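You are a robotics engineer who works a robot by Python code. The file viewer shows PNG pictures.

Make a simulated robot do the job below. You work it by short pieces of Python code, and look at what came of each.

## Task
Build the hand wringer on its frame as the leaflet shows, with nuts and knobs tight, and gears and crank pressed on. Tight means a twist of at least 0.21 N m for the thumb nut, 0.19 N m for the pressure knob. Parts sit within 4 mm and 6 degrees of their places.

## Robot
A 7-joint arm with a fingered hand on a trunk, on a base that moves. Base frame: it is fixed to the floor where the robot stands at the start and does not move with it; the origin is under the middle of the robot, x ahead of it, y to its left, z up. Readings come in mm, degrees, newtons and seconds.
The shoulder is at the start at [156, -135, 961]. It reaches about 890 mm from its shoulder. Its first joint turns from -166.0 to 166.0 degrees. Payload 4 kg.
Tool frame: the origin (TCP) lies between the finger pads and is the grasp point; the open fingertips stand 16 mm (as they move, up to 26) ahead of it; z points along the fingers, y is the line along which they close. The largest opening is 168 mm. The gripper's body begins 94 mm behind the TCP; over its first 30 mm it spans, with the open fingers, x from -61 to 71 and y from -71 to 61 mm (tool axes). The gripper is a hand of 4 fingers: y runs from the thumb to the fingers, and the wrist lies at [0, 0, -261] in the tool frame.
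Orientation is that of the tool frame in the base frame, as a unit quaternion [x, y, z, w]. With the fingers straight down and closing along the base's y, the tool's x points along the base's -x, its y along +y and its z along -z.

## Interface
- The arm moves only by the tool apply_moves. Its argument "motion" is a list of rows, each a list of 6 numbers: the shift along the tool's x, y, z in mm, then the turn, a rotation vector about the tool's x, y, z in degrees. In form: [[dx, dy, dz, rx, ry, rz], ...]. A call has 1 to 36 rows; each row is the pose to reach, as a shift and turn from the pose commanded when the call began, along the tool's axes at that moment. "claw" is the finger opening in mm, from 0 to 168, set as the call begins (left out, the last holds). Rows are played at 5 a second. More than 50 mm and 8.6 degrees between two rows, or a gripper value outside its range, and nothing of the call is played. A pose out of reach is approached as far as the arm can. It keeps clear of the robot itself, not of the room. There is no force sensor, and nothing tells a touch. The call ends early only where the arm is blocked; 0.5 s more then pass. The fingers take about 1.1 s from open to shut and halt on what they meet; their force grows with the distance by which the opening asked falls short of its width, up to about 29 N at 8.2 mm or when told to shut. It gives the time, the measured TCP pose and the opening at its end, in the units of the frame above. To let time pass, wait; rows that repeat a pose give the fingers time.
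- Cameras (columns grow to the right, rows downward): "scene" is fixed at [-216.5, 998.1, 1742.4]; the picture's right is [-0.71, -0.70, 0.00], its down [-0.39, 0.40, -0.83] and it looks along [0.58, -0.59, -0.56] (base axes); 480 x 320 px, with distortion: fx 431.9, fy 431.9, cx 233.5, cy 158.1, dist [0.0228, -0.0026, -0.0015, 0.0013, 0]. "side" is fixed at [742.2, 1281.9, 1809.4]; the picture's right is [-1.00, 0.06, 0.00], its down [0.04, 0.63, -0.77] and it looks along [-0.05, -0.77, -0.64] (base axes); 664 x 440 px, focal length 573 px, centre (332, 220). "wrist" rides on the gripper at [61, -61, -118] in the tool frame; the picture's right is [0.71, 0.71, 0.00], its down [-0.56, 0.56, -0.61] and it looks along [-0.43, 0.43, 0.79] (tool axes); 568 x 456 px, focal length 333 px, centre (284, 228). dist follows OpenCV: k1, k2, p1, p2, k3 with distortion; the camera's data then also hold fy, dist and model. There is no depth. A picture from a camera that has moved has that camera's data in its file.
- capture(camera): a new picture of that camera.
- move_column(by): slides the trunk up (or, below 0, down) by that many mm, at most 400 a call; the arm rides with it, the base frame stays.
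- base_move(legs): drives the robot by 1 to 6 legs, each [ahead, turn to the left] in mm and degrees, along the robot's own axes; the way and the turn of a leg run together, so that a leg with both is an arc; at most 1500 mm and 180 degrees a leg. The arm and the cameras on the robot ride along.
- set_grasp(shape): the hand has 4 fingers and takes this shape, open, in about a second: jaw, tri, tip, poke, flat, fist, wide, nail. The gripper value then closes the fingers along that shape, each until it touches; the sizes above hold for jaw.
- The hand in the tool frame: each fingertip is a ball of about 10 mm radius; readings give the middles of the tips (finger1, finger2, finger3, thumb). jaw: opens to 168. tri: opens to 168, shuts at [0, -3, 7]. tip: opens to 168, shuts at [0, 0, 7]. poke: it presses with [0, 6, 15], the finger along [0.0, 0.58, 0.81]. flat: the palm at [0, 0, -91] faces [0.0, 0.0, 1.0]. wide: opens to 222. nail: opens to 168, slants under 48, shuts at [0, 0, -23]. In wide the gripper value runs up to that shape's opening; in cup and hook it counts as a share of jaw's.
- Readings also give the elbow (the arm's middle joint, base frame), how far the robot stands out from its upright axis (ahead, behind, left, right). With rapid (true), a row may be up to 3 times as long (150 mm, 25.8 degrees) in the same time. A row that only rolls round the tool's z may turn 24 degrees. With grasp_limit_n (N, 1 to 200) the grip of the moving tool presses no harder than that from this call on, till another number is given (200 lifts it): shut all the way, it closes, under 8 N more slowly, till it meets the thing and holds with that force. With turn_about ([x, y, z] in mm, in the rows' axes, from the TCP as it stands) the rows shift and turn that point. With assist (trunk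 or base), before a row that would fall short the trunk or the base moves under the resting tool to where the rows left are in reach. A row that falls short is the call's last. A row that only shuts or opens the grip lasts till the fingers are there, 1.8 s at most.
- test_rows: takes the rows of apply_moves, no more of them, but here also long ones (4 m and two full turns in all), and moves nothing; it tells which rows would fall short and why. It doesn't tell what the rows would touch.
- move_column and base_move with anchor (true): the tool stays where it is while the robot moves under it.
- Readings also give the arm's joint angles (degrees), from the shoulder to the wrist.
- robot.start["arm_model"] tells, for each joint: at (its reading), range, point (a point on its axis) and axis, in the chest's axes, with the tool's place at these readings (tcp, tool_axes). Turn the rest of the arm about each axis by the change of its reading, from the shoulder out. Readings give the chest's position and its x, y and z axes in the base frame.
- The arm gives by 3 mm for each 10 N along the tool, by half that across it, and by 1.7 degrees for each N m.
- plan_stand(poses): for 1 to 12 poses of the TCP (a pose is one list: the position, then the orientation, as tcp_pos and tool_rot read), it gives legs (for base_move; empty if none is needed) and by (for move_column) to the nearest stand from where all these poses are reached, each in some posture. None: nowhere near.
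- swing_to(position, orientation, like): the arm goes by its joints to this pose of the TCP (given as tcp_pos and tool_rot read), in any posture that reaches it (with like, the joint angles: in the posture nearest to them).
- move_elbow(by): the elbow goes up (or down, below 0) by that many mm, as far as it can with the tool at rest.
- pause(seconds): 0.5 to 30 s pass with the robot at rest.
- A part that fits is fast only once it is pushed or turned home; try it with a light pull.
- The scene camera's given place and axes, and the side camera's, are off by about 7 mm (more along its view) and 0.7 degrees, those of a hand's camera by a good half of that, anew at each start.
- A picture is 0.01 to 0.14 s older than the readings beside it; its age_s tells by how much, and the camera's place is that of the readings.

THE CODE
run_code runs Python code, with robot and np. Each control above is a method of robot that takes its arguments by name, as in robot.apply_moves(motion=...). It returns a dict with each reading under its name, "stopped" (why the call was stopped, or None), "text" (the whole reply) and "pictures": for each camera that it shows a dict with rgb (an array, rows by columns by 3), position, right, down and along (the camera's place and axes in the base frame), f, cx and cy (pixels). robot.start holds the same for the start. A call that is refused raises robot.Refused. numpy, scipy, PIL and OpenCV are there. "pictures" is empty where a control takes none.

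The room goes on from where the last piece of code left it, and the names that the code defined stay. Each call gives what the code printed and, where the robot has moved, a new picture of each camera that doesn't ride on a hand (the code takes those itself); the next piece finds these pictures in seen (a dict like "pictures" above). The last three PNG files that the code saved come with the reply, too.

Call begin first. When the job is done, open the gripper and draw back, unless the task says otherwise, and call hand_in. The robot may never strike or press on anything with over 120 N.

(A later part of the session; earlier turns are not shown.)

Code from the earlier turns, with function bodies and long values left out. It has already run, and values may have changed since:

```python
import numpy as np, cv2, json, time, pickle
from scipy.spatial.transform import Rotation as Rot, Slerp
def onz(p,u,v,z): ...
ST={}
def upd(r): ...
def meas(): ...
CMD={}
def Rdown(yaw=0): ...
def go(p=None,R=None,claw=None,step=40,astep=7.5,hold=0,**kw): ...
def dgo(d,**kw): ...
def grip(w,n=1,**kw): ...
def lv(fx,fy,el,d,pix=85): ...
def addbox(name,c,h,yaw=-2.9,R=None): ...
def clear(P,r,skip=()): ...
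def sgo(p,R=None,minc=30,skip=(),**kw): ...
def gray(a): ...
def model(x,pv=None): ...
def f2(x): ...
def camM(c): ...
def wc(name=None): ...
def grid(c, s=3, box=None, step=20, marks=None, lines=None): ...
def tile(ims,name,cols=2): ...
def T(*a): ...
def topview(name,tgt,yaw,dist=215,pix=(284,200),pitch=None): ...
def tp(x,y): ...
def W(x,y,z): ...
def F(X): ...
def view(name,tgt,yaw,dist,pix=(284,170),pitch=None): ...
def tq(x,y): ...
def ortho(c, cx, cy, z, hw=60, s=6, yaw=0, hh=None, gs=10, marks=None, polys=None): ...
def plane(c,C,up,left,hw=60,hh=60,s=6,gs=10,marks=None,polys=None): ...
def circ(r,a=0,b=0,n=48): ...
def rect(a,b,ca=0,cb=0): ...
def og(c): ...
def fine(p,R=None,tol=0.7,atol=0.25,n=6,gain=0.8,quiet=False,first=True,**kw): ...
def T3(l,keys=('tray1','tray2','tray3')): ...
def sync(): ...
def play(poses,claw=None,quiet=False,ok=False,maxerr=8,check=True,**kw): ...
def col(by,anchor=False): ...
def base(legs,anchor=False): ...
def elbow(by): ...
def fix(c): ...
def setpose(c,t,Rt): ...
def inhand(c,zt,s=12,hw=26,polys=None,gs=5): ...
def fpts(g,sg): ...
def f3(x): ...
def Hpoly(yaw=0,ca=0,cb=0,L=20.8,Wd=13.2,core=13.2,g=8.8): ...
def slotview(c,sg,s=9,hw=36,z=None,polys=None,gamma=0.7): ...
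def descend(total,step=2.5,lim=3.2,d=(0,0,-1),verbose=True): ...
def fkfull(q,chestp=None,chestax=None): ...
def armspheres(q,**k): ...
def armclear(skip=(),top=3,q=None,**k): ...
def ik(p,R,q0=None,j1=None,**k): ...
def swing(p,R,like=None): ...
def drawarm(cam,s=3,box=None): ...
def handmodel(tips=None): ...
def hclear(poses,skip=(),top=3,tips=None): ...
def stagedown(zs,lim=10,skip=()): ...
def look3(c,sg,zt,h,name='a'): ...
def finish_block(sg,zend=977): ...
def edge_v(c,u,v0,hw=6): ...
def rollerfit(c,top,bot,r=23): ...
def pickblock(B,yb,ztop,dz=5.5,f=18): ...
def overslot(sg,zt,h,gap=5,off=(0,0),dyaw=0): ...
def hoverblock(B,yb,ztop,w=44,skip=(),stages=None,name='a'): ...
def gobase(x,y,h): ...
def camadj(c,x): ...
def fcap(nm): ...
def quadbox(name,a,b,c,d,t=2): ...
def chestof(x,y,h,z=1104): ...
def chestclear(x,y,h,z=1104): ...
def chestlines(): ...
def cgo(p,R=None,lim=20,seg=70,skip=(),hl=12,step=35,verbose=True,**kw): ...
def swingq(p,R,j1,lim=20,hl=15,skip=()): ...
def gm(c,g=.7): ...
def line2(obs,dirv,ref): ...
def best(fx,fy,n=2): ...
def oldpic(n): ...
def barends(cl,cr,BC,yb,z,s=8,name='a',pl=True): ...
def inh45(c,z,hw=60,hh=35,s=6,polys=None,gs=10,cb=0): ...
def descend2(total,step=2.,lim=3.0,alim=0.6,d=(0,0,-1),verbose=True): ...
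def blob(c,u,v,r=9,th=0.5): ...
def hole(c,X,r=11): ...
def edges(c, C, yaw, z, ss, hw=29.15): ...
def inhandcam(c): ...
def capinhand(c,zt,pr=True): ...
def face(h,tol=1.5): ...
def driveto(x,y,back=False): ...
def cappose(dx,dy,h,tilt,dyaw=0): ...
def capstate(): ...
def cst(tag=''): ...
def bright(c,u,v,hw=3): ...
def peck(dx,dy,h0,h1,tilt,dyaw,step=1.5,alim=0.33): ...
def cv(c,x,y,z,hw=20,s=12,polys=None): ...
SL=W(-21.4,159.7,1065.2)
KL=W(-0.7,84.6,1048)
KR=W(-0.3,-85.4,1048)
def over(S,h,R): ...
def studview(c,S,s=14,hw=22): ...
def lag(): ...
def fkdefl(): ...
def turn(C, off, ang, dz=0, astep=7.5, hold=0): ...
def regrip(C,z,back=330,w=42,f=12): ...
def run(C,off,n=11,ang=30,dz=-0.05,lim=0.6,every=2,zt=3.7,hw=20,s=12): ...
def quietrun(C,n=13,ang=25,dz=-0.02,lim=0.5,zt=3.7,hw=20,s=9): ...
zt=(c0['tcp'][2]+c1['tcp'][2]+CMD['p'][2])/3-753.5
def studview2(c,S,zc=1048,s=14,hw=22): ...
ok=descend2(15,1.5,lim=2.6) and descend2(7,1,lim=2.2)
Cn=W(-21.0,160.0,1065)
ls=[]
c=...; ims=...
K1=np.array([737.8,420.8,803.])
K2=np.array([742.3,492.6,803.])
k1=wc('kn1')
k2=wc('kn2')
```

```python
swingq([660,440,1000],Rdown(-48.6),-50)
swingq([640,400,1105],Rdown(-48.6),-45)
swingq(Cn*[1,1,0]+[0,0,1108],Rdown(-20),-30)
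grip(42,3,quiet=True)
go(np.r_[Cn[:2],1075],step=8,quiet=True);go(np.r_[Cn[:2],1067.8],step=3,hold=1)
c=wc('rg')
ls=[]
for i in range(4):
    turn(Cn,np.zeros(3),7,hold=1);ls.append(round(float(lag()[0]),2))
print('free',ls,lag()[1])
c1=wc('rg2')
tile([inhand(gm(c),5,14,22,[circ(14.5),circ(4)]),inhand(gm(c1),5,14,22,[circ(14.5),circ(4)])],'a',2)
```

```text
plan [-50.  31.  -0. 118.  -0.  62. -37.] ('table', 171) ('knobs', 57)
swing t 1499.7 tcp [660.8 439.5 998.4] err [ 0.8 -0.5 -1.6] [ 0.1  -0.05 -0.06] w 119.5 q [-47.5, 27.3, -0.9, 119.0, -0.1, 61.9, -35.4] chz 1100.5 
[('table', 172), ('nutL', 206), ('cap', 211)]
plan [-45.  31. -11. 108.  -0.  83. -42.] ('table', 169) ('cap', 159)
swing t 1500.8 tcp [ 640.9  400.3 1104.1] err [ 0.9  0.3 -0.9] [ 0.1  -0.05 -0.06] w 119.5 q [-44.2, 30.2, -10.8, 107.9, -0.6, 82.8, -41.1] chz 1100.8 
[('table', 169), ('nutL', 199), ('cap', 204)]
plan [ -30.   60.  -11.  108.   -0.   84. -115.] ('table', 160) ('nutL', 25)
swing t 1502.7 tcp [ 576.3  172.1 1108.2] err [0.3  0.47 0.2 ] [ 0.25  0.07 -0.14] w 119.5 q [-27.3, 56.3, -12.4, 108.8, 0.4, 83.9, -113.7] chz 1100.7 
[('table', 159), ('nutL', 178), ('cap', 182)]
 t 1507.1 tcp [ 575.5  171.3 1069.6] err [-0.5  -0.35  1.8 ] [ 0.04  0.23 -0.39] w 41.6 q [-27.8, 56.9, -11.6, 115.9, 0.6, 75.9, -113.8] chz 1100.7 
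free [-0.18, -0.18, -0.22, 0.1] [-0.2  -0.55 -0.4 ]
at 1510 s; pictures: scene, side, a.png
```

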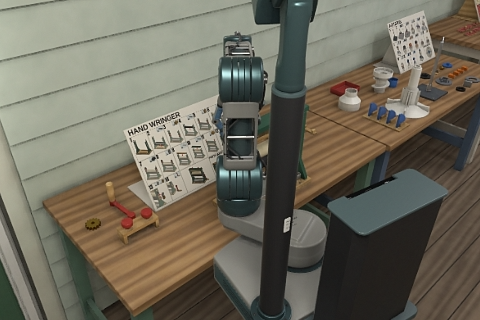

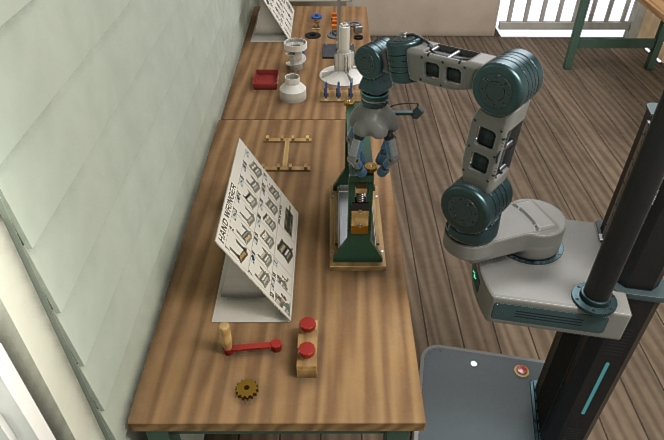

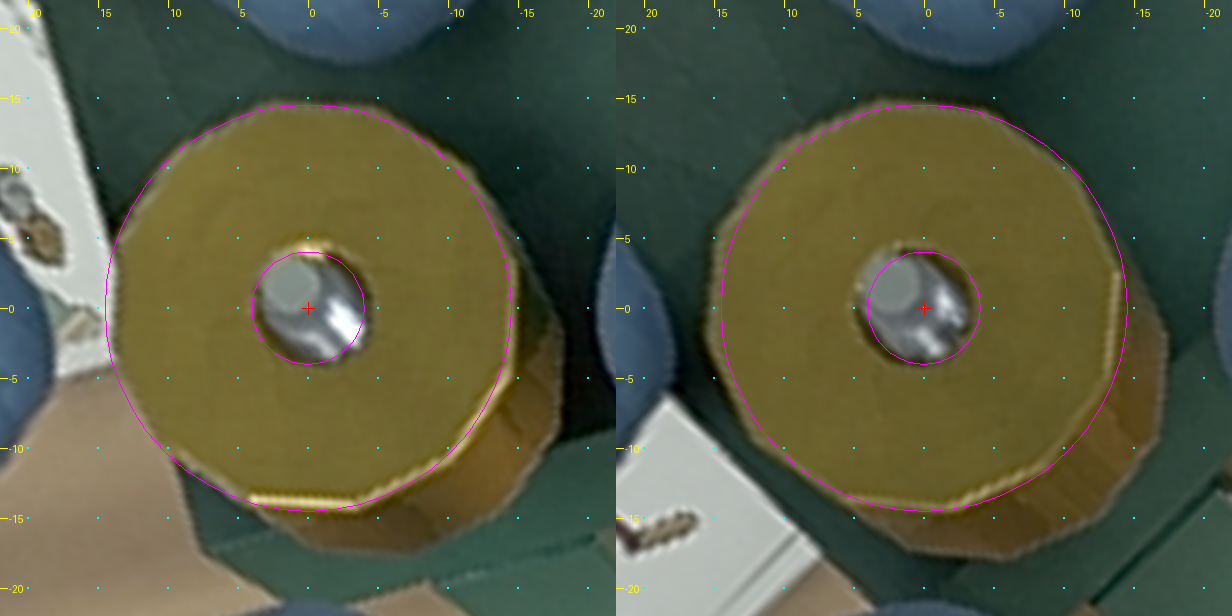

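```python
grip(0,3,quiet=True,grasp_limit_n=15);print(lag(),ST['fingertips'])
ims=[inhand(gm(wc()),5,10,20)]
for i in range(6):
    turn(Cn,np.zeros(3),7,hold=1);l,e=lag();print(round(l,2),e,ST['joint angles'][6],ST['grip_width'])
    ims.append(inhand(gm(wc('w%d'%i)),5,10,20))
    if l>0.8: break
tile(ims,'a',4)
```

```text
(np.float64(0.20695490969449798), array([-0.2 , -0.55, -0.8 ])) [[20.4, -0.1, 5.9], [0.2, 21.5, 7.2], [-20.9, -0.2, 7.4], [-0.5, -19.9, 5.9]]
0.75 [-0.1  -0.55 -0.9 ] -80.3 23.7
0.67 [-0.1  -0.45 -0.9 ] -73.5 23.7
1.02 [ 0.1  -0.25 -0.7 ] -66.8 23.8
at 1513 s; pictures: scene, side, a.png
```

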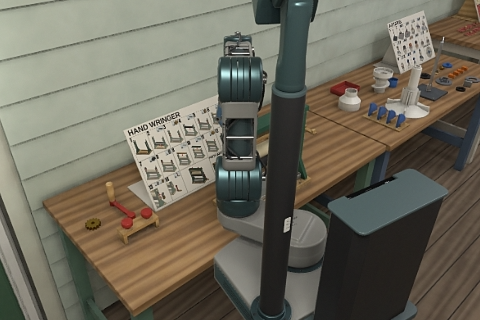

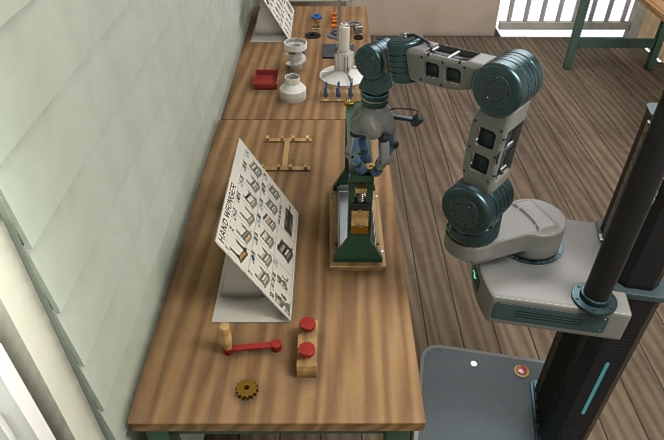

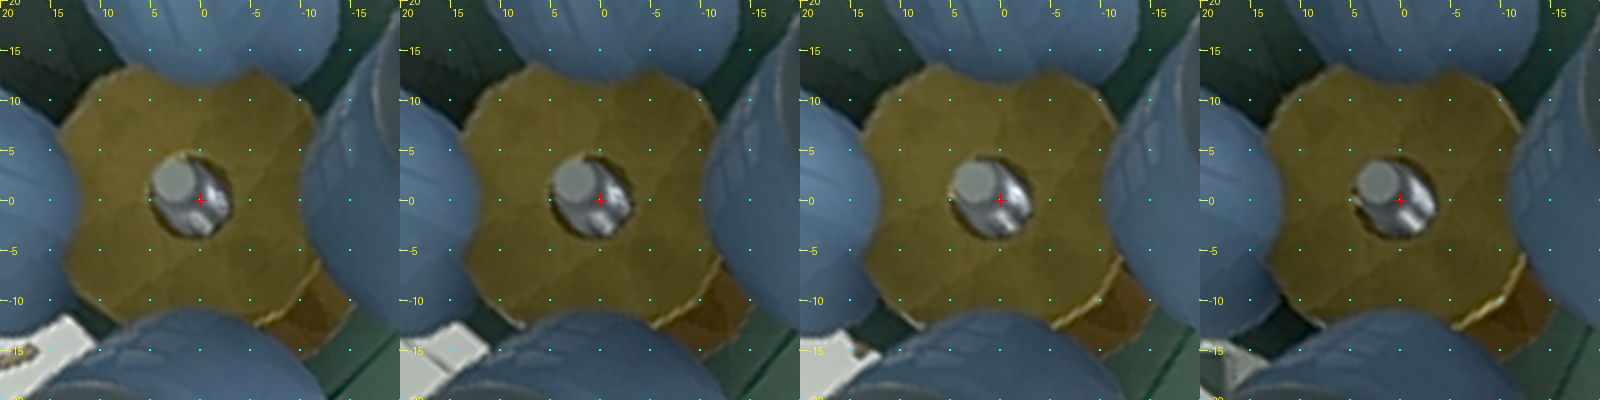

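```python
grip(48,4,quiet=True);print(lag())
dgo([0,0,42],step=10,quiet=True)
grip(52,3,quiet=True)
swingq([640,400,1105],Rdown(-48.6),-45)
swingq([*K1[:2],900],Rdown(-48.6),-48)
go([*K1[:2],838],Rdown(-48.6),step=14,hold=1);k3=wc('kn3')
print(hclear([(K1-[0,0,1],Rdown(-48.6))],skip=('knobs',)))
tile([ortho(gm(c),*K1[:2],803,25,12,-3.6,25,gs=5,polys=[circ(17.5)]) for c in (k1,k2,k3)],'a',3)
```

```text
(np.float64(0.09894338642735992), array([-1.1 , -0.45, -1.4 ]))
plan [-45.  31. -11. 108.  -0.  83. -42.] ('table', 160) ('nutL', 26)
swing t 1518.7 tcp [ 639.4  399.4 1104.8] err [-0.6 -0.6 -0.2] [-0.15 -0.06 -0.07] w 52.2 q [-45.7, 31.8, -10.2, 107.4, 1.0, 82.9, -43.1] chz 1100.9 
[('table', 170), ('nutL', 204), ('cap', 209)]
plan [-48.  32.  24. 107.  -0.  48. -40.] ('table', 170) ('knobs', 75)
swing t 1520.3 tcp [738.  420.5 900. ] err [ 0.  -0.5  0. ] [-0.1   0.05  0.18] w 52.1 q [-46.0, 29.2, 24.1, 107.9, 0.0, 48.2, -39.1] chz 1100.9 
[('table', 171), ('leaf', 176), ('nutL', 204)]
 t 1521.8 tcp [740.  418.6 839. ] err [ 2.2 -2.2  1. ] [0.   0.   0.19] w 52.1 q [-45.3, 28.6, 32.6, 109.3, 0.0, 38.2, -39.2] chz 1100.9 
[('leaf', 33), ('table', 46), ('leaffoot', 54)]
at 1522 s; pictures: scene, side, a.png
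```

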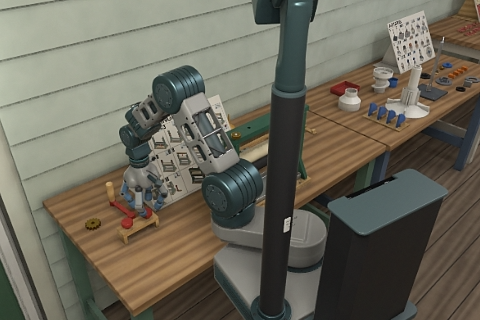

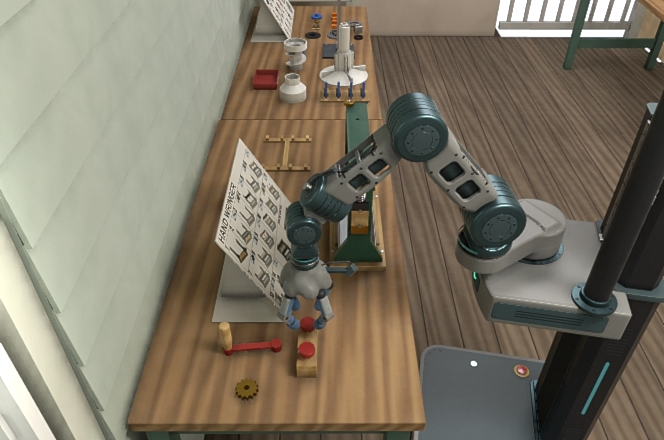

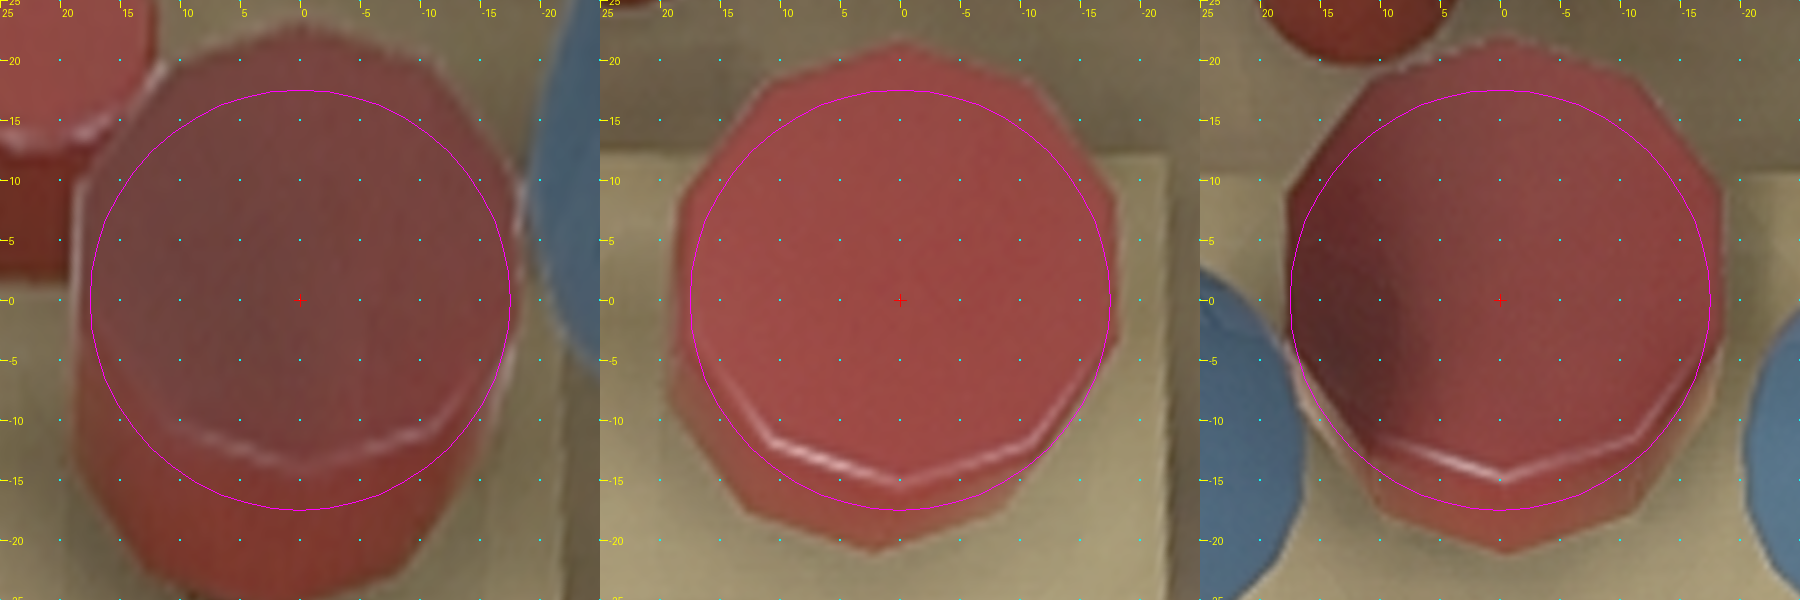

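```python
K1=np.array([739.7,420.7,805.4]);Rk_=Rdown(-48.6)
go([739.2,421.2,815],Rk_,step=8,quiet=True);go([739.2,421.2,805],Rk_,step=4,hold=1)
c0=wc('m0');zt=(c0['tcp'][2]+CMD['p'][2])/2-805.4;print(zt)
tile([inhand(gm(c0),zt,12,25,[circ(18.5)]),grid(gm(c0),1.3,step=50)],'a',2)
```

```text
t 1523.8 tcp [738.4 421.3 805.5] err [-0.8  0.1  0.5] [0.   0.   0.19] w 52.1 q [-45.1, 28.0, 37.9, 109.0, 0.0, 33.2, -38.8] chz 1100.9 
-0.40443065911256326
at 1524 s; pictures: scene, side, a.png
```

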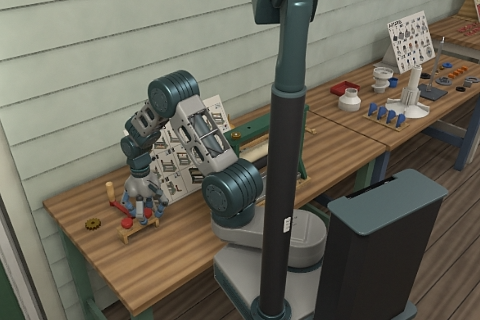

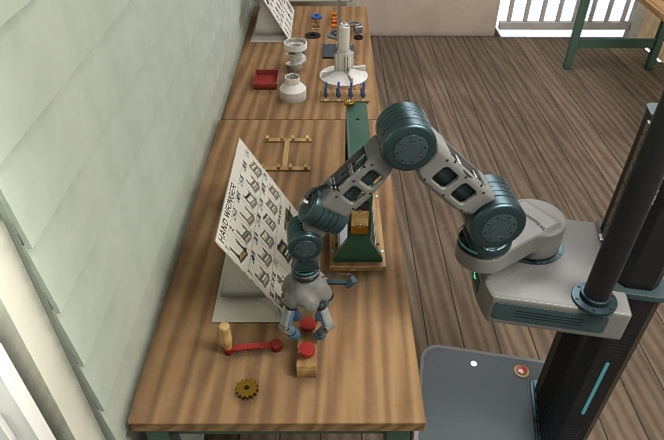

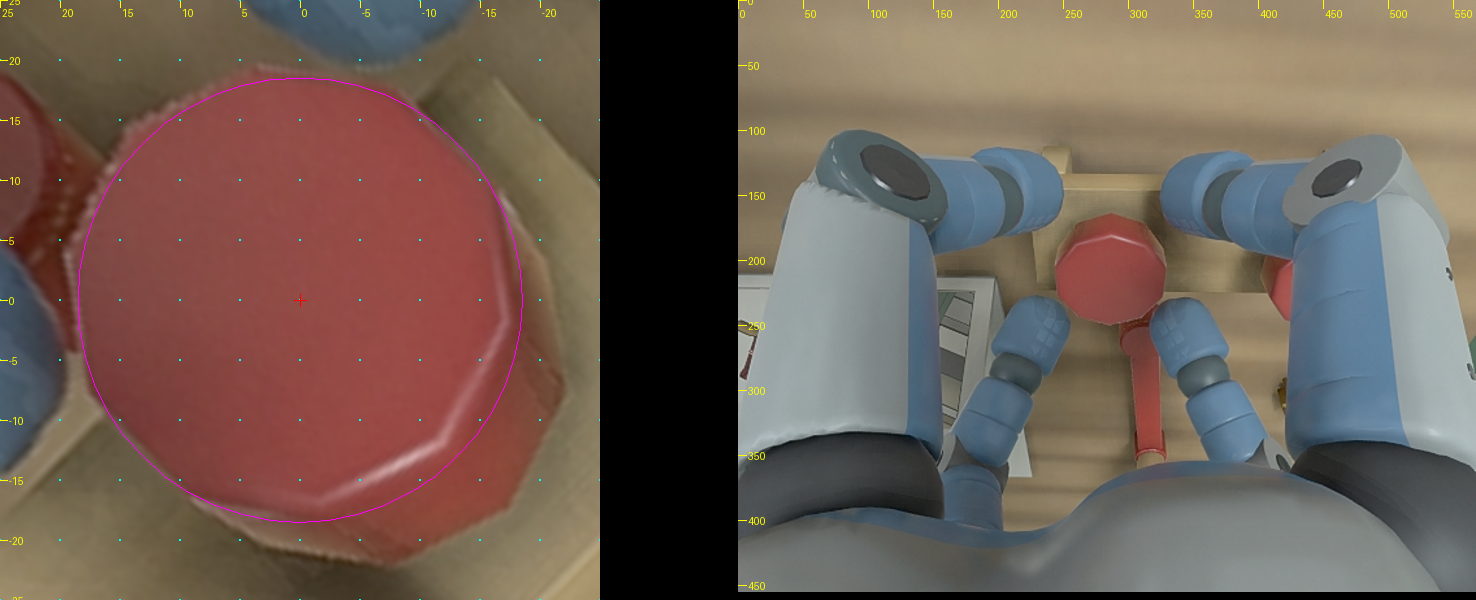

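```python
dgo([1.3,0,0],quiet=True,hold=1)
grip(0,3,grasp_limit_n=12,quiet=True);print(ST['grip_width'],ST['fingertips'])
c1=wc('m1')
dgo([0,0,20],step=4,hold=1);c2=wc('m2')
tile([inhand(gm(c1),zt,12,25,[circ(18.5)]),inhand(gm(c2),zt,12,25,[circ(18.5)]),grid(gm(c2),1.1,step=50)],'a',3)
```

```text
33.6 [[27.3, -0.7, 5.3], [-0.4, 25.8, 5.9], [-24.8, 0.1, 6.9], [-0.8, -24.3, 6.2]]
 t 1527.8 tcp [739.7 422.  824.8] err [-0.8  0.8 -0.2] [-0.15 -0.06  0.19] w 34.5 q [-47.5, 31.2, 35.5, 108.0, 0.1, 36.6, -39.7] chz 1100.8
at 1528 s; pictures: scene, side, a.png
```

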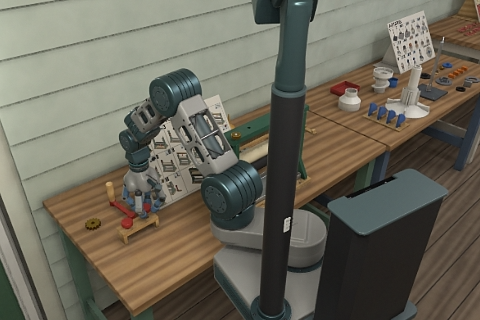

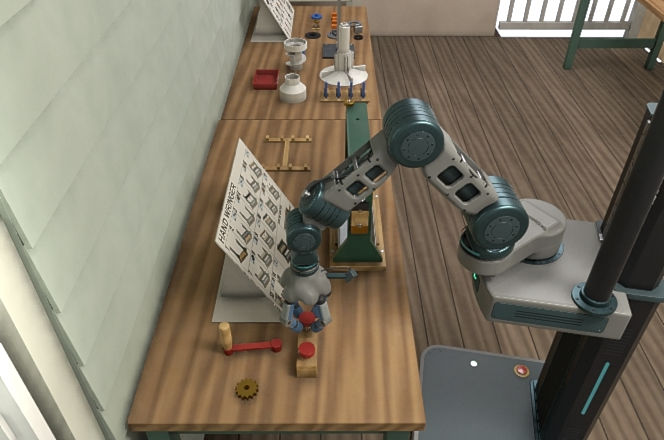

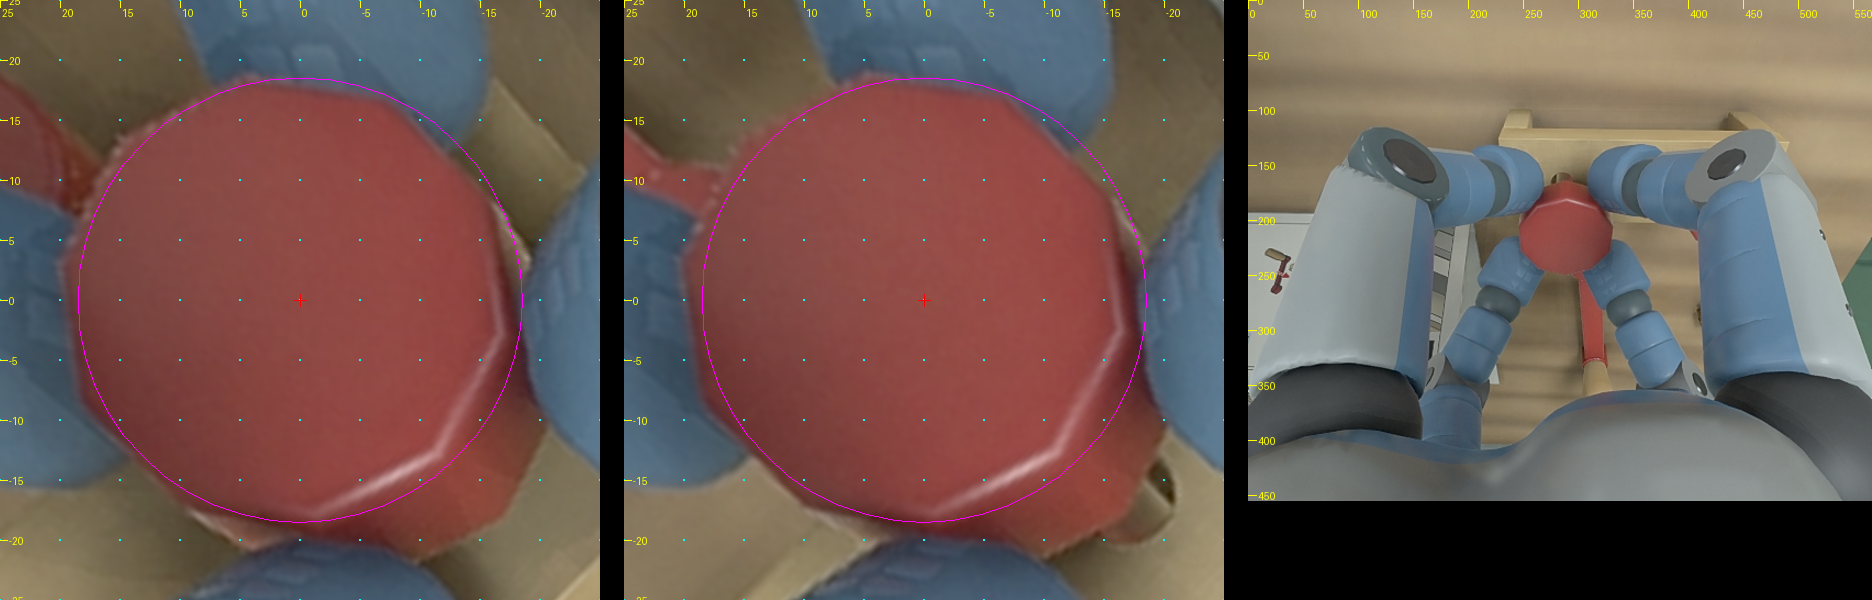

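```python
dgo([0,0,40],step=5,hold=1);c2=wc('m3')
dgo([-40,0,60],step=15,hold=1);c3=wc('m4');s=fcap('side');sc=fcap('scene')
tile([grid(gm(c2),6,(230,100,340,210),step=10),grid(gm(c3),6,(230,100,340,210),step=10),grid(sc,9,(110,160,180,235),step=0)],'a',3)
print(c3['tcp'])
```

```text
t 1530.2 tcp [740.1 420.5 864.5] err [-0.4 -0.7 -0.5] [-0.05 -0.1   0.19] w 34.5 q [-47.2, 30.8, 29.4, 108.1, 0.0, 42.5, -39.5] chz 1100.8 
 t 1531.9 tcp [699.8 420.2 925.8] err [-0.7 -1.   0.8] [-0.05 -0.1   0.19] w 34.4 q [-48.6, 32.8, 14.6, 116.1, 0.0, 49.3, -40.1] chz 1100.8 
[699.51 420.46 925.66]
at 1532 s; pictures: scene, side, a.png
```

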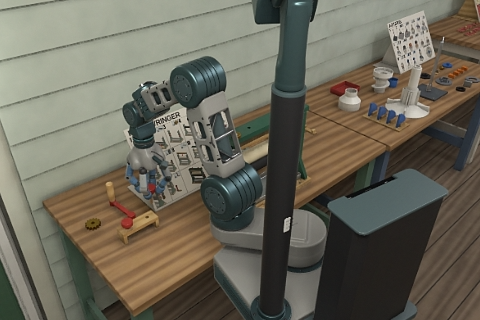

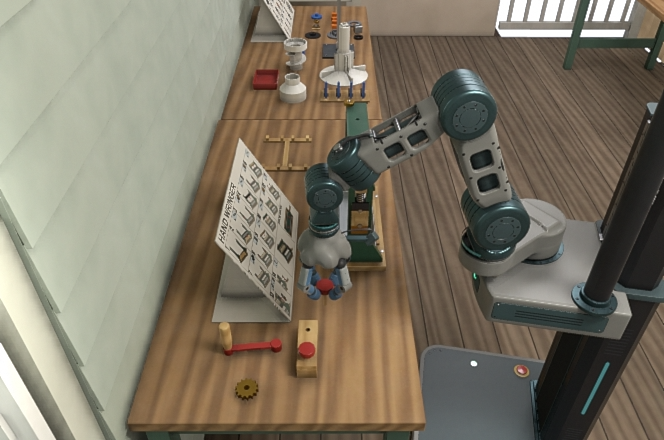

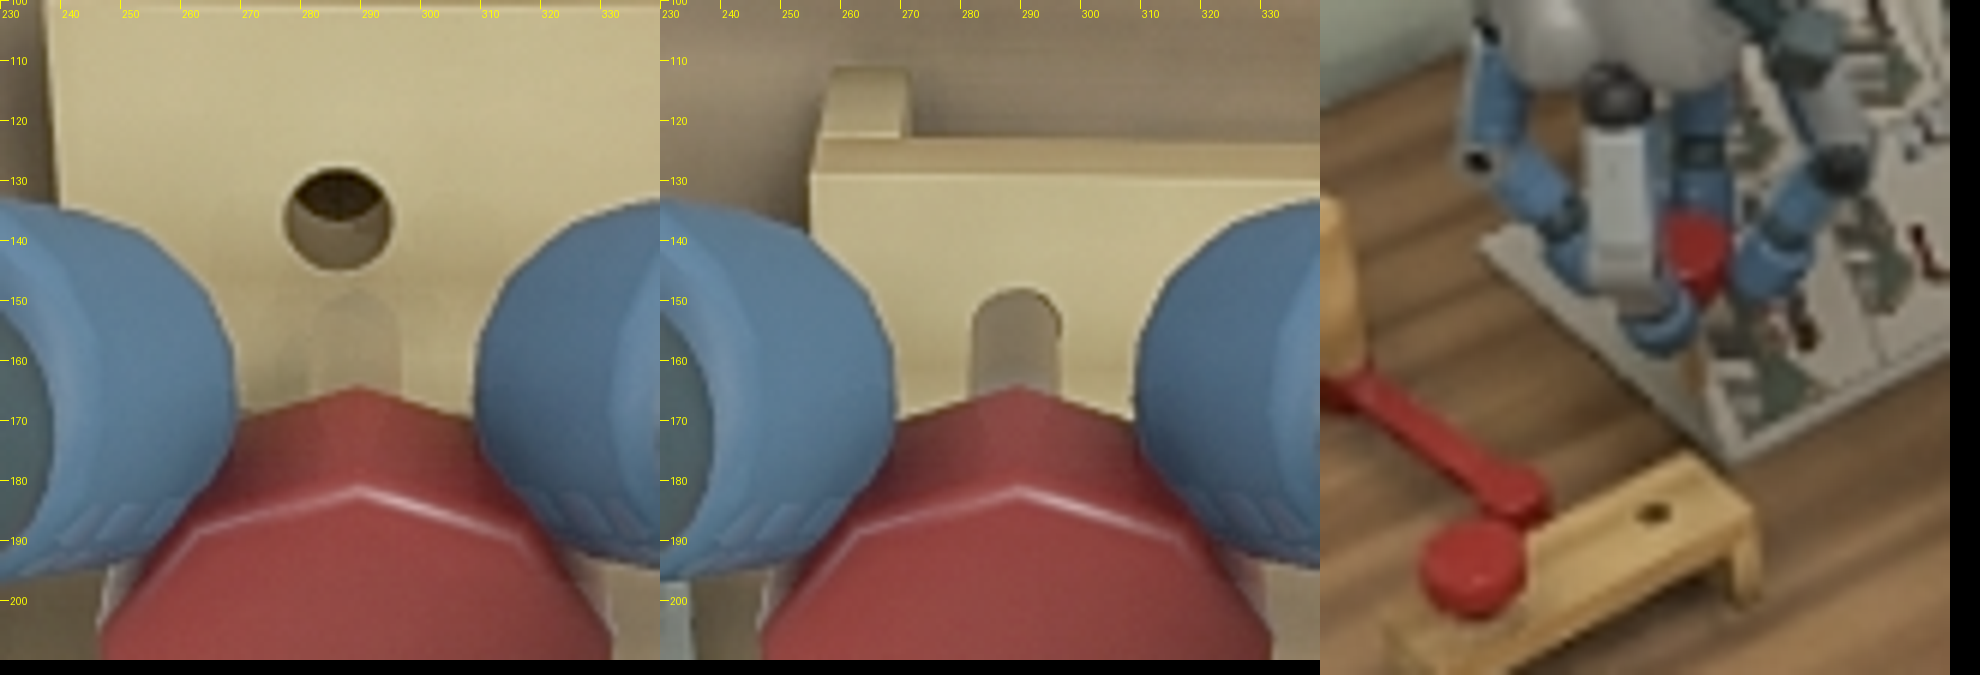

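```python
h=setpose(c3,np.zeros(3),Rot.identity())
for z in (58,62,66): X=onz(h,289.3,155.2,z);print(X,np.linalg.norm(onz(h,296.7,155.2,z)-X))
print(onz(h,289.3,211,zt))
swingq([650,400,1100],Rdown(-48.6),-45)
koff=np.array([-0.3,1.7,0]);KB=63.
def overk(S,h,R): return S+[0,0,h+KB]-R.apply(koff)
for yw in (20,10,0):
    q,e=ik(overk(KL,10,Rdown(yw)),Rdown(yw),q0=[-15,50,-5,100,0,85,-150],j1=-15);print(yw,q.round(),round(e,1),armclear(q=q))
    q,e=ik(overk(KR,10,Rdown(yw)),Rdown(yw),q0=[-15,50,-5,100,0,85,-150],j1=15);print(yw,q.round(),round(e,1),armclear(q=q))
```

```text
[ 1.18  0.58 58.  ] 4.2161479320058
[-0.14  1.96 62.  ] 4.312221273641005
[-1.46  3.34 66.  ] 4.408294615276205
[ 2.48 -0.95 -0.4 ]
plan [-45.  31.  -8. 106.  -0.  82. -42.] ('table', 170) ('knobs', 100)
swing t 1533.3 tcp [ 648.9  400.5 1100.7] err [-1.1  0.5  0.7] [0.   0.   0.08] w 34.8 q [-45.4, 31.8, -8.2, 106.4, -0.3, 81.8, -42.1] chz 1100.8 
[('table', 170), ('nutL', 203), ('cap', 208)]
20 [ -15.   49.   -4.   98.   -0.   86. -158.] 0.0 [('nutL', 147), ('cap', 152), ('table', 156)]
20 [  15.   31.   14.   76.  -23.   90. -146.] 0.0 [('nutL', 113), ('cap', 122), ('studL', 127)]
10 [ -15.   49.   -4.   98.   -0.   86. -148.] 0.0 [('nutL', 147), ('cap', 152), ('table', 156)]
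10 [  15.   26.   13.   77.   -2.   90. -154.] 0.0 [('nutL', 115), ('cap', 124), ('studL', 129)]
0 [ -15.   49.   -4.   98.   -0.   86. -138.] 0.0 [('nutL', 147), ('cap', 152), ('table', 156)]
0 [  15.   27.   13.   77.   -2.   90. -144.] 0.0 [('nutL', 115), ('cap', 124), ('studL', 129)]
at 1533 s; pictures: scene, side
```

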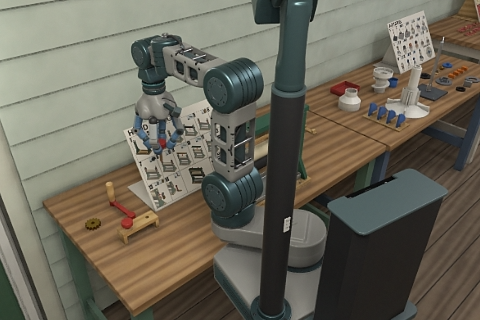

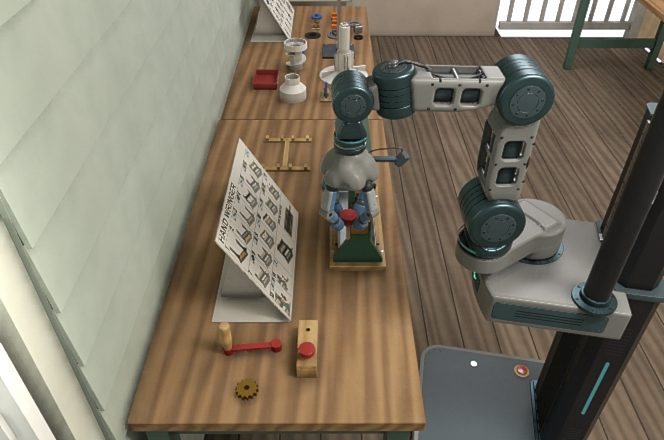

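```python
KB=62.;koff=np.array([-0.15,1.9,0]);Rn=Rdown(20)
swingq([650,300,1138],Rdown(-30),-35)
swingq(overk(KL,30,Rn)+[25,0,0],Rn,-15)
swingq(overk(KL,12,Rn),Rn,-15)
go(overk(KL,4,Rn),Rn,step=4,hold=1)
c=wc('m5');print(F(c['tcp']))
def holeview(c,S,s=16,hw=16):
    R=c['Rt'];z=(R.inv().apply(S-c['tcp']))
    return inhand(gm(c),z[2],s,hw,[circ(5.35,-z[0],z[1])])
tile([inhand(gm(c),KB,16,16,[circ(4.3,0.15,1.9)]),holeview(c,KL),grid(gm(c),1.1,step=50)],'a',3)
```

```text
plan [-35.  37.  -8.  99.  -1.  89. -75.] ('table', 163) ('nutL', 112)
swing t 1534.6 tcp [ 648.9  298.3 1137.7] err [-0.98 -1.7  -0.3 ] [-0.    0.   -0.01] w 34.8 q [-32.0, 33.3, -9.4, 99.9, -5.3, 89.4, -70.4] chz 1101.3 
[('table', 162), ('nutL', 174), ('cap', 181)]
plan [ -15.   45.    0.   90.    2.   90. -156.] ('nutL', 149) ('nutL', 62)
swing t 1536.6 tcp [ 617.9   94.  1139.4] err [ 0.52  0.62 -0.6 ] [-0.09 -0.13  0.04] w 34.0 q [-12.3, 43.0, -1.0, 90.9, -6.7, 89.9, -148.5] chz 1101.7 
[('nutL', 143), ('cap', 149), ('postL', 156)]
plan [ -15.   48.   -4.   98.   -0.   86. -158.] ('nutL', 143) ('nutL', 53)
swing t 1537.5 tcp [ 591.7   92.9 1123.1] err [-0.67 -0.47  1.1 ] [-0.1  -0.13  0.04] w 33.9 q [-14.7, 48.3, -4.2, 97.9, -0.8, 86.2, -157.2] chz 1101.8 
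[('nutL', 146), ('cap', 151), ('table', 157)]
 t 1538.9 tcp [ 591.3   92.5 1114.5] err [-0.95 -0.83  0.5 ] [-0.11 -0.02  0.04] w 34.1 q [-14.9, 48.4, -4.2, 99.5, 0.1, 84.5, -158.0] chz 1101.8 
[  -1.07   81.96 1114.19]
at 1539 s; pictures: scene, side, a.png
```

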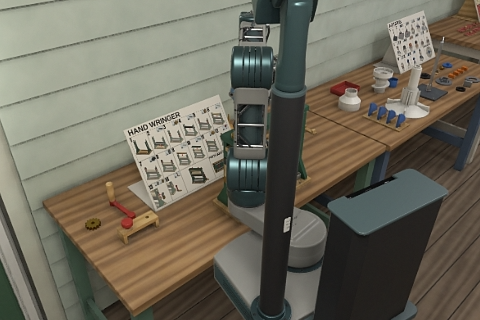

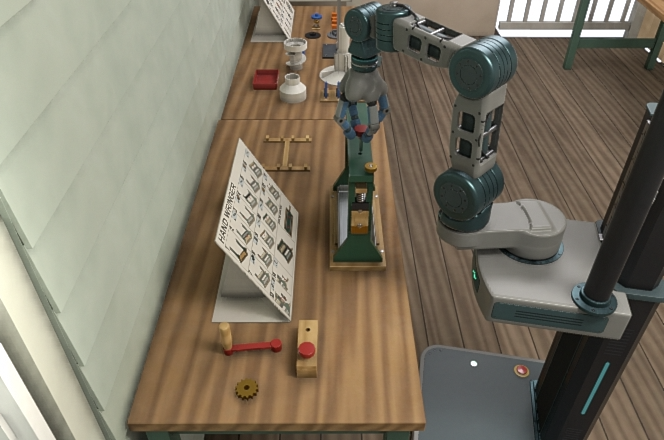

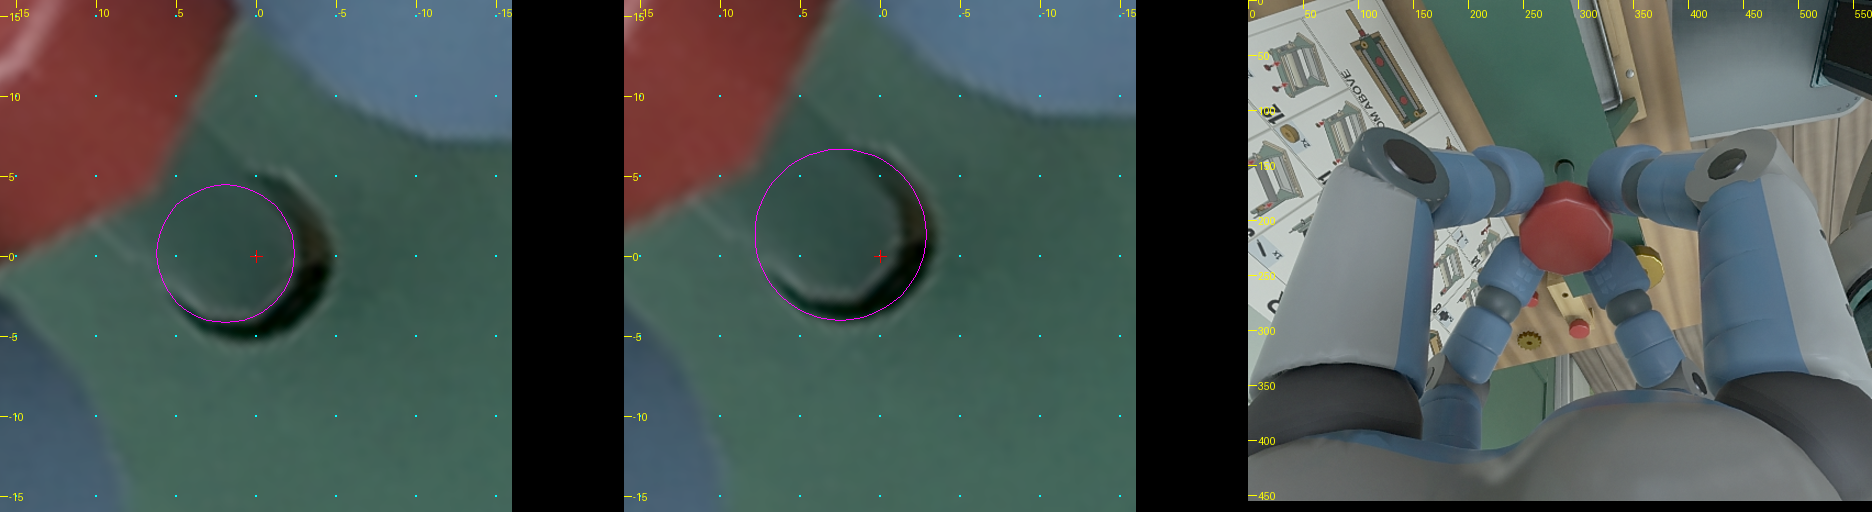

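```python
import inspect
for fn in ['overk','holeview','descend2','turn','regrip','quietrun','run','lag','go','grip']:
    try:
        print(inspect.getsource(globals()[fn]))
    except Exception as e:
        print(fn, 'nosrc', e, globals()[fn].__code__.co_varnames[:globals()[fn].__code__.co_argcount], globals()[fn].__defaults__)
print(ST.keys())
print(CMD)
```

```text
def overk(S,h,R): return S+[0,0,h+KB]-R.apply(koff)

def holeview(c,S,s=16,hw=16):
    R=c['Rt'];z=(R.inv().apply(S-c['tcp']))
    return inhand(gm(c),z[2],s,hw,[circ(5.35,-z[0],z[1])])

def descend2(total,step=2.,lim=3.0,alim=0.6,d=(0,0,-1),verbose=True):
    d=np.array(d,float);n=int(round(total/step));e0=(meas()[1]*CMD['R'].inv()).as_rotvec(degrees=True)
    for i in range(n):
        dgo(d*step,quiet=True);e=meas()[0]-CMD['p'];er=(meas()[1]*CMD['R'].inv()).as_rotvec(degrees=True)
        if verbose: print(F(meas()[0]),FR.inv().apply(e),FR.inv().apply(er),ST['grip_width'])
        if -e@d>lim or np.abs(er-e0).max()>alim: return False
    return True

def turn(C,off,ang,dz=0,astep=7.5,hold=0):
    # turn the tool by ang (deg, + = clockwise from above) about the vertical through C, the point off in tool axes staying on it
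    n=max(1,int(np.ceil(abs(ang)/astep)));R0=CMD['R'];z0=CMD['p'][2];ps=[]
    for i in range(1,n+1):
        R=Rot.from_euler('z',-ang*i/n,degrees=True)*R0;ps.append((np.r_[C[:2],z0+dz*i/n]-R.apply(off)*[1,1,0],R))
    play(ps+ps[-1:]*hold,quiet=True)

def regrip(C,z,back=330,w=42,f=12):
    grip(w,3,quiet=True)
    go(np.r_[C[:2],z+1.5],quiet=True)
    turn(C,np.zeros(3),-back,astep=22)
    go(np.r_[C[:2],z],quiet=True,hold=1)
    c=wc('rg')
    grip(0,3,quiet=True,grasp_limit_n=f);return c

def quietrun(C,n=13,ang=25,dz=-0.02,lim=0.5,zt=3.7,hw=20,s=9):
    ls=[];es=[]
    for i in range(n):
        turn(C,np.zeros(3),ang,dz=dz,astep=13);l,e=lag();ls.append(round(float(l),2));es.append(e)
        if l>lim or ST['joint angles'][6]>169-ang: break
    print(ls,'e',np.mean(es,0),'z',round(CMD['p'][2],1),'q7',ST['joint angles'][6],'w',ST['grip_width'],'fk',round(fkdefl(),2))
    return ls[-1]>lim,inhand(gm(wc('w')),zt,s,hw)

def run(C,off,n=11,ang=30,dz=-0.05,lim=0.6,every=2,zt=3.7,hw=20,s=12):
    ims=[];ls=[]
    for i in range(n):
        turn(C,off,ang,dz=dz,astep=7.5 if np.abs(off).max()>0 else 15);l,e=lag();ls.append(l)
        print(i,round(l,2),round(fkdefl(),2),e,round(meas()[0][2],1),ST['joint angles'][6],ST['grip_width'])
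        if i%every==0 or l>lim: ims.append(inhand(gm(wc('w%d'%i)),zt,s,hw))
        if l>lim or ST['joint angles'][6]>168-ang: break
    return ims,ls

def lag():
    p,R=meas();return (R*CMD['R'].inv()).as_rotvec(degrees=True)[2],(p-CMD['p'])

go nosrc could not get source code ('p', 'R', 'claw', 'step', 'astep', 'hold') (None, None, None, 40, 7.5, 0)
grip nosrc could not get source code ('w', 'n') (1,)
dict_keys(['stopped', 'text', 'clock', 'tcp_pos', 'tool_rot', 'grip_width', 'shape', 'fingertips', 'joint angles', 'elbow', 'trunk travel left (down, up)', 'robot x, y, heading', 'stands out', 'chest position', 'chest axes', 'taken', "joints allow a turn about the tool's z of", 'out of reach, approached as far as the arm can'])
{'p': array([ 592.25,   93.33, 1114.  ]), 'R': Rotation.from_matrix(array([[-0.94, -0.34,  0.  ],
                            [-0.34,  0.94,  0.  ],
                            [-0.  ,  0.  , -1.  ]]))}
at 1539 s; pictures: none, as the robot has not moved
```

```python
c=wc('k1'); 
a=holeview(c,KL)
tile([gm(c),a],'k1t.png',2)
print(meas()[0],KL,KB,koff)
```

```text
Traceback (most recent call last):
  File "code206", line 3, in <module>
    tile([gm(c),a],'k1t.png',2)
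    ~~~~^^^^^^^^^^^^^^^^^^^^^^^
AttributeError: 'dict' object has no attribute 'width'
at 1539 s; pictures: none, as the robot has not moved
```

```python
from PIL import Image
g=gm(c)
tile([Image.fromarray(g['rgb']),a],'k1t.png',2)
print(meas()[0],KL,KB,koff)
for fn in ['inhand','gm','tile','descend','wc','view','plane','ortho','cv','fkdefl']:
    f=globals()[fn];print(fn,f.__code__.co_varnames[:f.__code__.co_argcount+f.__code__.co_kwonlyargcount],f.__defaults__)
```

```text
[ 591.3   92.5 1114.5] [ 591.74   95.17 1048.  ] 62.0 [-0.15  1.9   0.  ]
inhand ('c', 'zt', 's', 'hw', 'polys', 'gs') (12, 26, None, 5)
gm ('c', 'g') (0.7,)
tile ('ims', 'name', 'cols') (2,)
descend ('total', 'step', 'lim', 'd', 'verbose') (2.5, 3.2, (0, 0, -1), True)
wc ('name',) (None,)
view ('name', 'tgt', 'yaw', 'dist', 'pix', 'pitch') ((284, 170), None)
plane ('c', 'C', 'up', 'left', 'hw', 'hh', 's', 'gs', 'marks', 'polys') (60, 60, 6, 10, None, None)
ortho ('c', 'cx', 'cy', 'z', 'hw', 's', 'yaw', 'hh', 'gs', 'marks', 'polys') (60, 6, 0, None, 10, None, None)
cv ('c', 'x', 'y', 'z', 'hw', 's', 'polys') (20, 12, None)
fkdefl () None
at 1539 s; pictures: k1t.png.png
```

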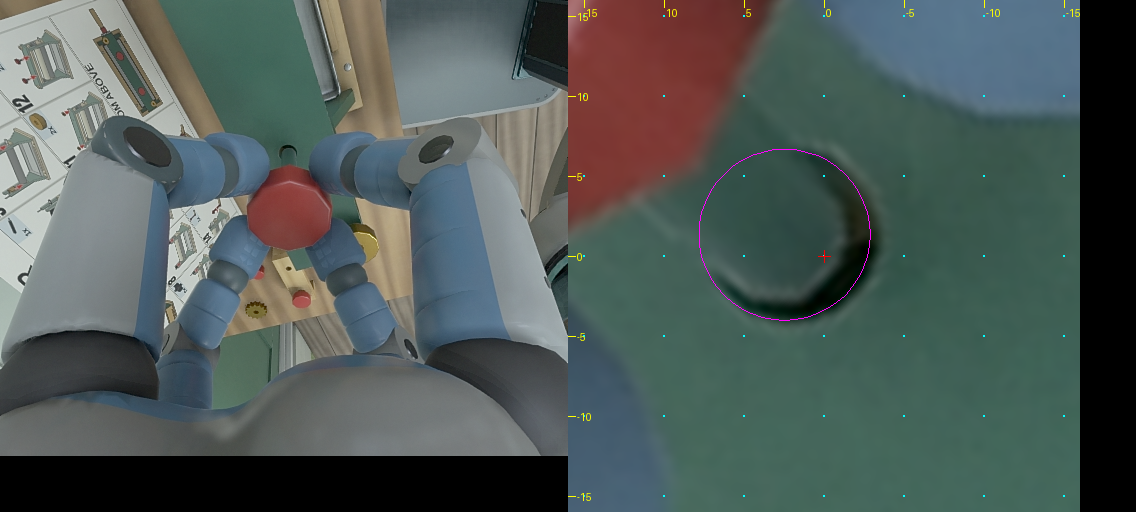

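```python
dgo(CMD['R'].apply([-0.5,0,0]),quiet=True)
ok=descend2(14,2.,lim=3.0,alim=0.7)
print(ok,meas()[0])
c=wc('k1'); 
tile([Image.fromarray(gm(c)['rgb']),holeview(c,KL)],'k1t',2)
```

```text
[  -0.7    82.33 1111.8 ] [-1.08 -0.67 -0.2 ] [-0.11 -0.03  0.04] 34.1
[   0.43   83.5  1110.5 ] [0.05 0.5  0.5 ] [-0.11 -0.03  0.04] 34.2
[   0.52   82.   1107.4 ] [ 0.14 -1.   -0.6 ] [-0.11 -0.03  0.04] 34.2
[   0.15   83.18 1105.5 ] [-0.23  0.18 -0.5 ] [ 0.03 -0.11  0.04] 34.2
[   1.37   82.95 1105.3 ] [ 0.99 -0.04  1.3 ] [ 0.03 -0.11  0.04] 34.2
[   0.13   83.48 1103.4 ] [-0.25  0.48  1.4 ] [ 0.03 -0.11  0.04] 34.2
[  -0.07   83.57 1100.9 ] [-0.45  0.57  0.9 ] [-0.11 -0.03  0.04] 34.2
True [ 592.3   94.1 1100.9]
at 1545 s; pictures: scene, side, k1t.png
```

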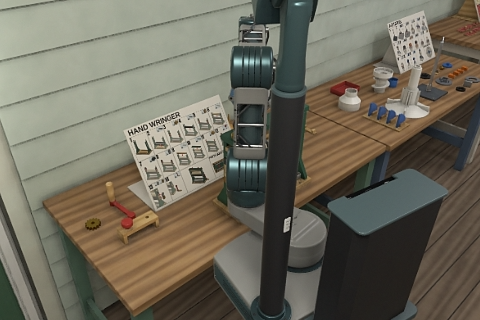

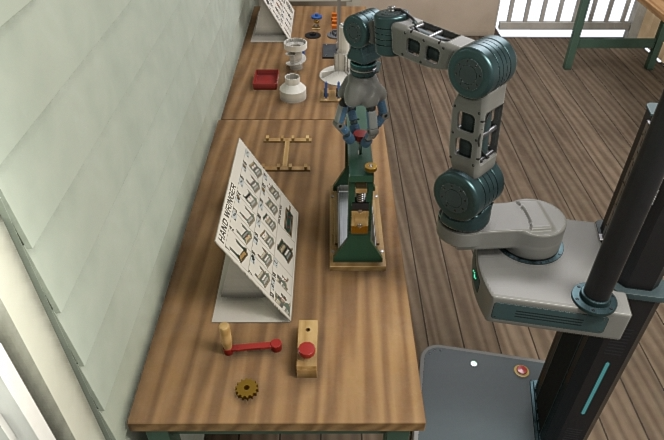

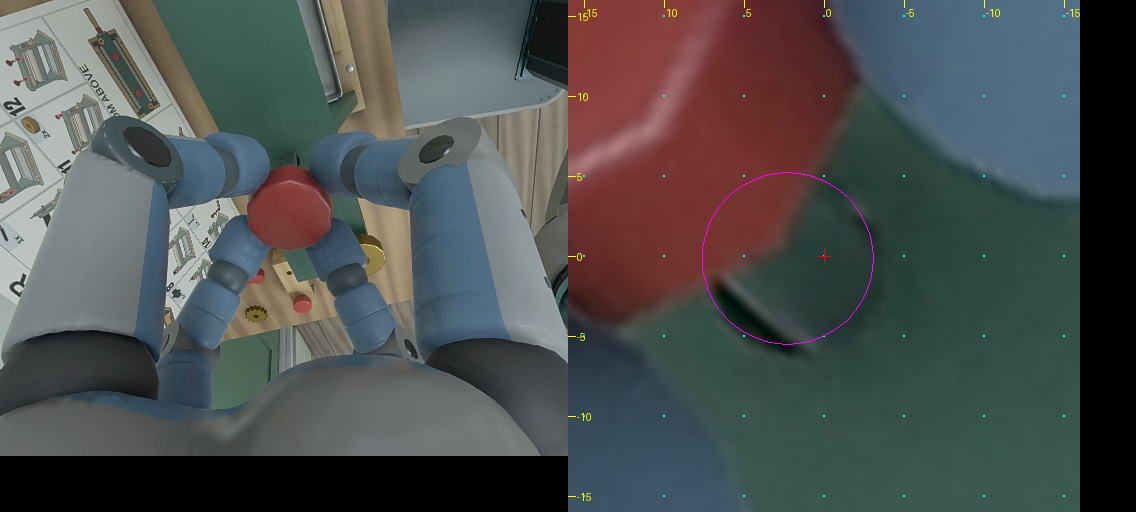

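```python
ok=descend2(28,2.,lim=2.8,alim=0.7)
print(ok,meas()[0],CMD['p'])
c=wc('k1'); 
tile([Image.fromarray(gm(c)['rgb']),inhand(gm(c),-0.4,9,25)],'k1t',2)
```

```text
[   0.85   83.22 1099.5 ] [0.47 0.22 1.5 ] [ 0.03 -0.11  0.04] 34.2
[   1.59   82.56 1097.  ] [ 1.21 -0.43  1.  ] [ 0.03 -0.11  0.04] 34.2
[  -0.31   82.45 1094.4 ] [-0.68 -0.55  0.4 ] [ 0.03 -0.11  0.04] 34.2
[   0.6   82.3 1093.5] [ 0.23 -0.69  1.5 ] [ 0.03 -0.11 -0.08] 34.5
[   1.94   83.39 1089.7 ] [ 1.56  0.39 -0.3 ] [ 0.03 -0.11 -0.08] 34.7
[   0.41   83.9  1089.4 ] [0.03 0.9  1.4 ] [ 0.03 -0.11 -0.08] 34.7
[   1.92   83.69 1087.  ] [1.55 0.69 1.  ] [ 0.03 -0.11 -0.08] 34.7
[   0.1    83.98 1083.5 ] [-0.28  0.98 -0.5 ] [ 0.03 -0.11 -0.08] 34.7
[   0.03   83.47 1083.  ] [-0.35  0.48  1.  ] [-0.08 -0.14 -0.08] 34.7
[   0.82   83.62 1080.6 ] [0.45 0.62 0.6 ] [-0.08 -0.14 -0.08] 34.7
[   0.27   82.89 1078.4 ] [-0.11 -0.11  0.4 ] [-0.2  -0.16 -0.08] 34.7
[   0.82   83.62 1077.7 ] [0.45 0.62 1.7 ] [-0.2  -0.16 -0.08] 34.7
[   1.13   83.54 1073.5 ] [ 0.75  0.54 -0.5 ] [-0.2  -0.16 -0.08] 34.7
[   1.13   83.54 1073.4 ] [0.75 0.54 1.4 ] [-0.2  -0.16  0.15] 34.3
True [ 593.5   94.  1073.4] [ 592.72   93.5  1072.  ]
at 1555 s; pictures: scene, side, k1t.png
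```

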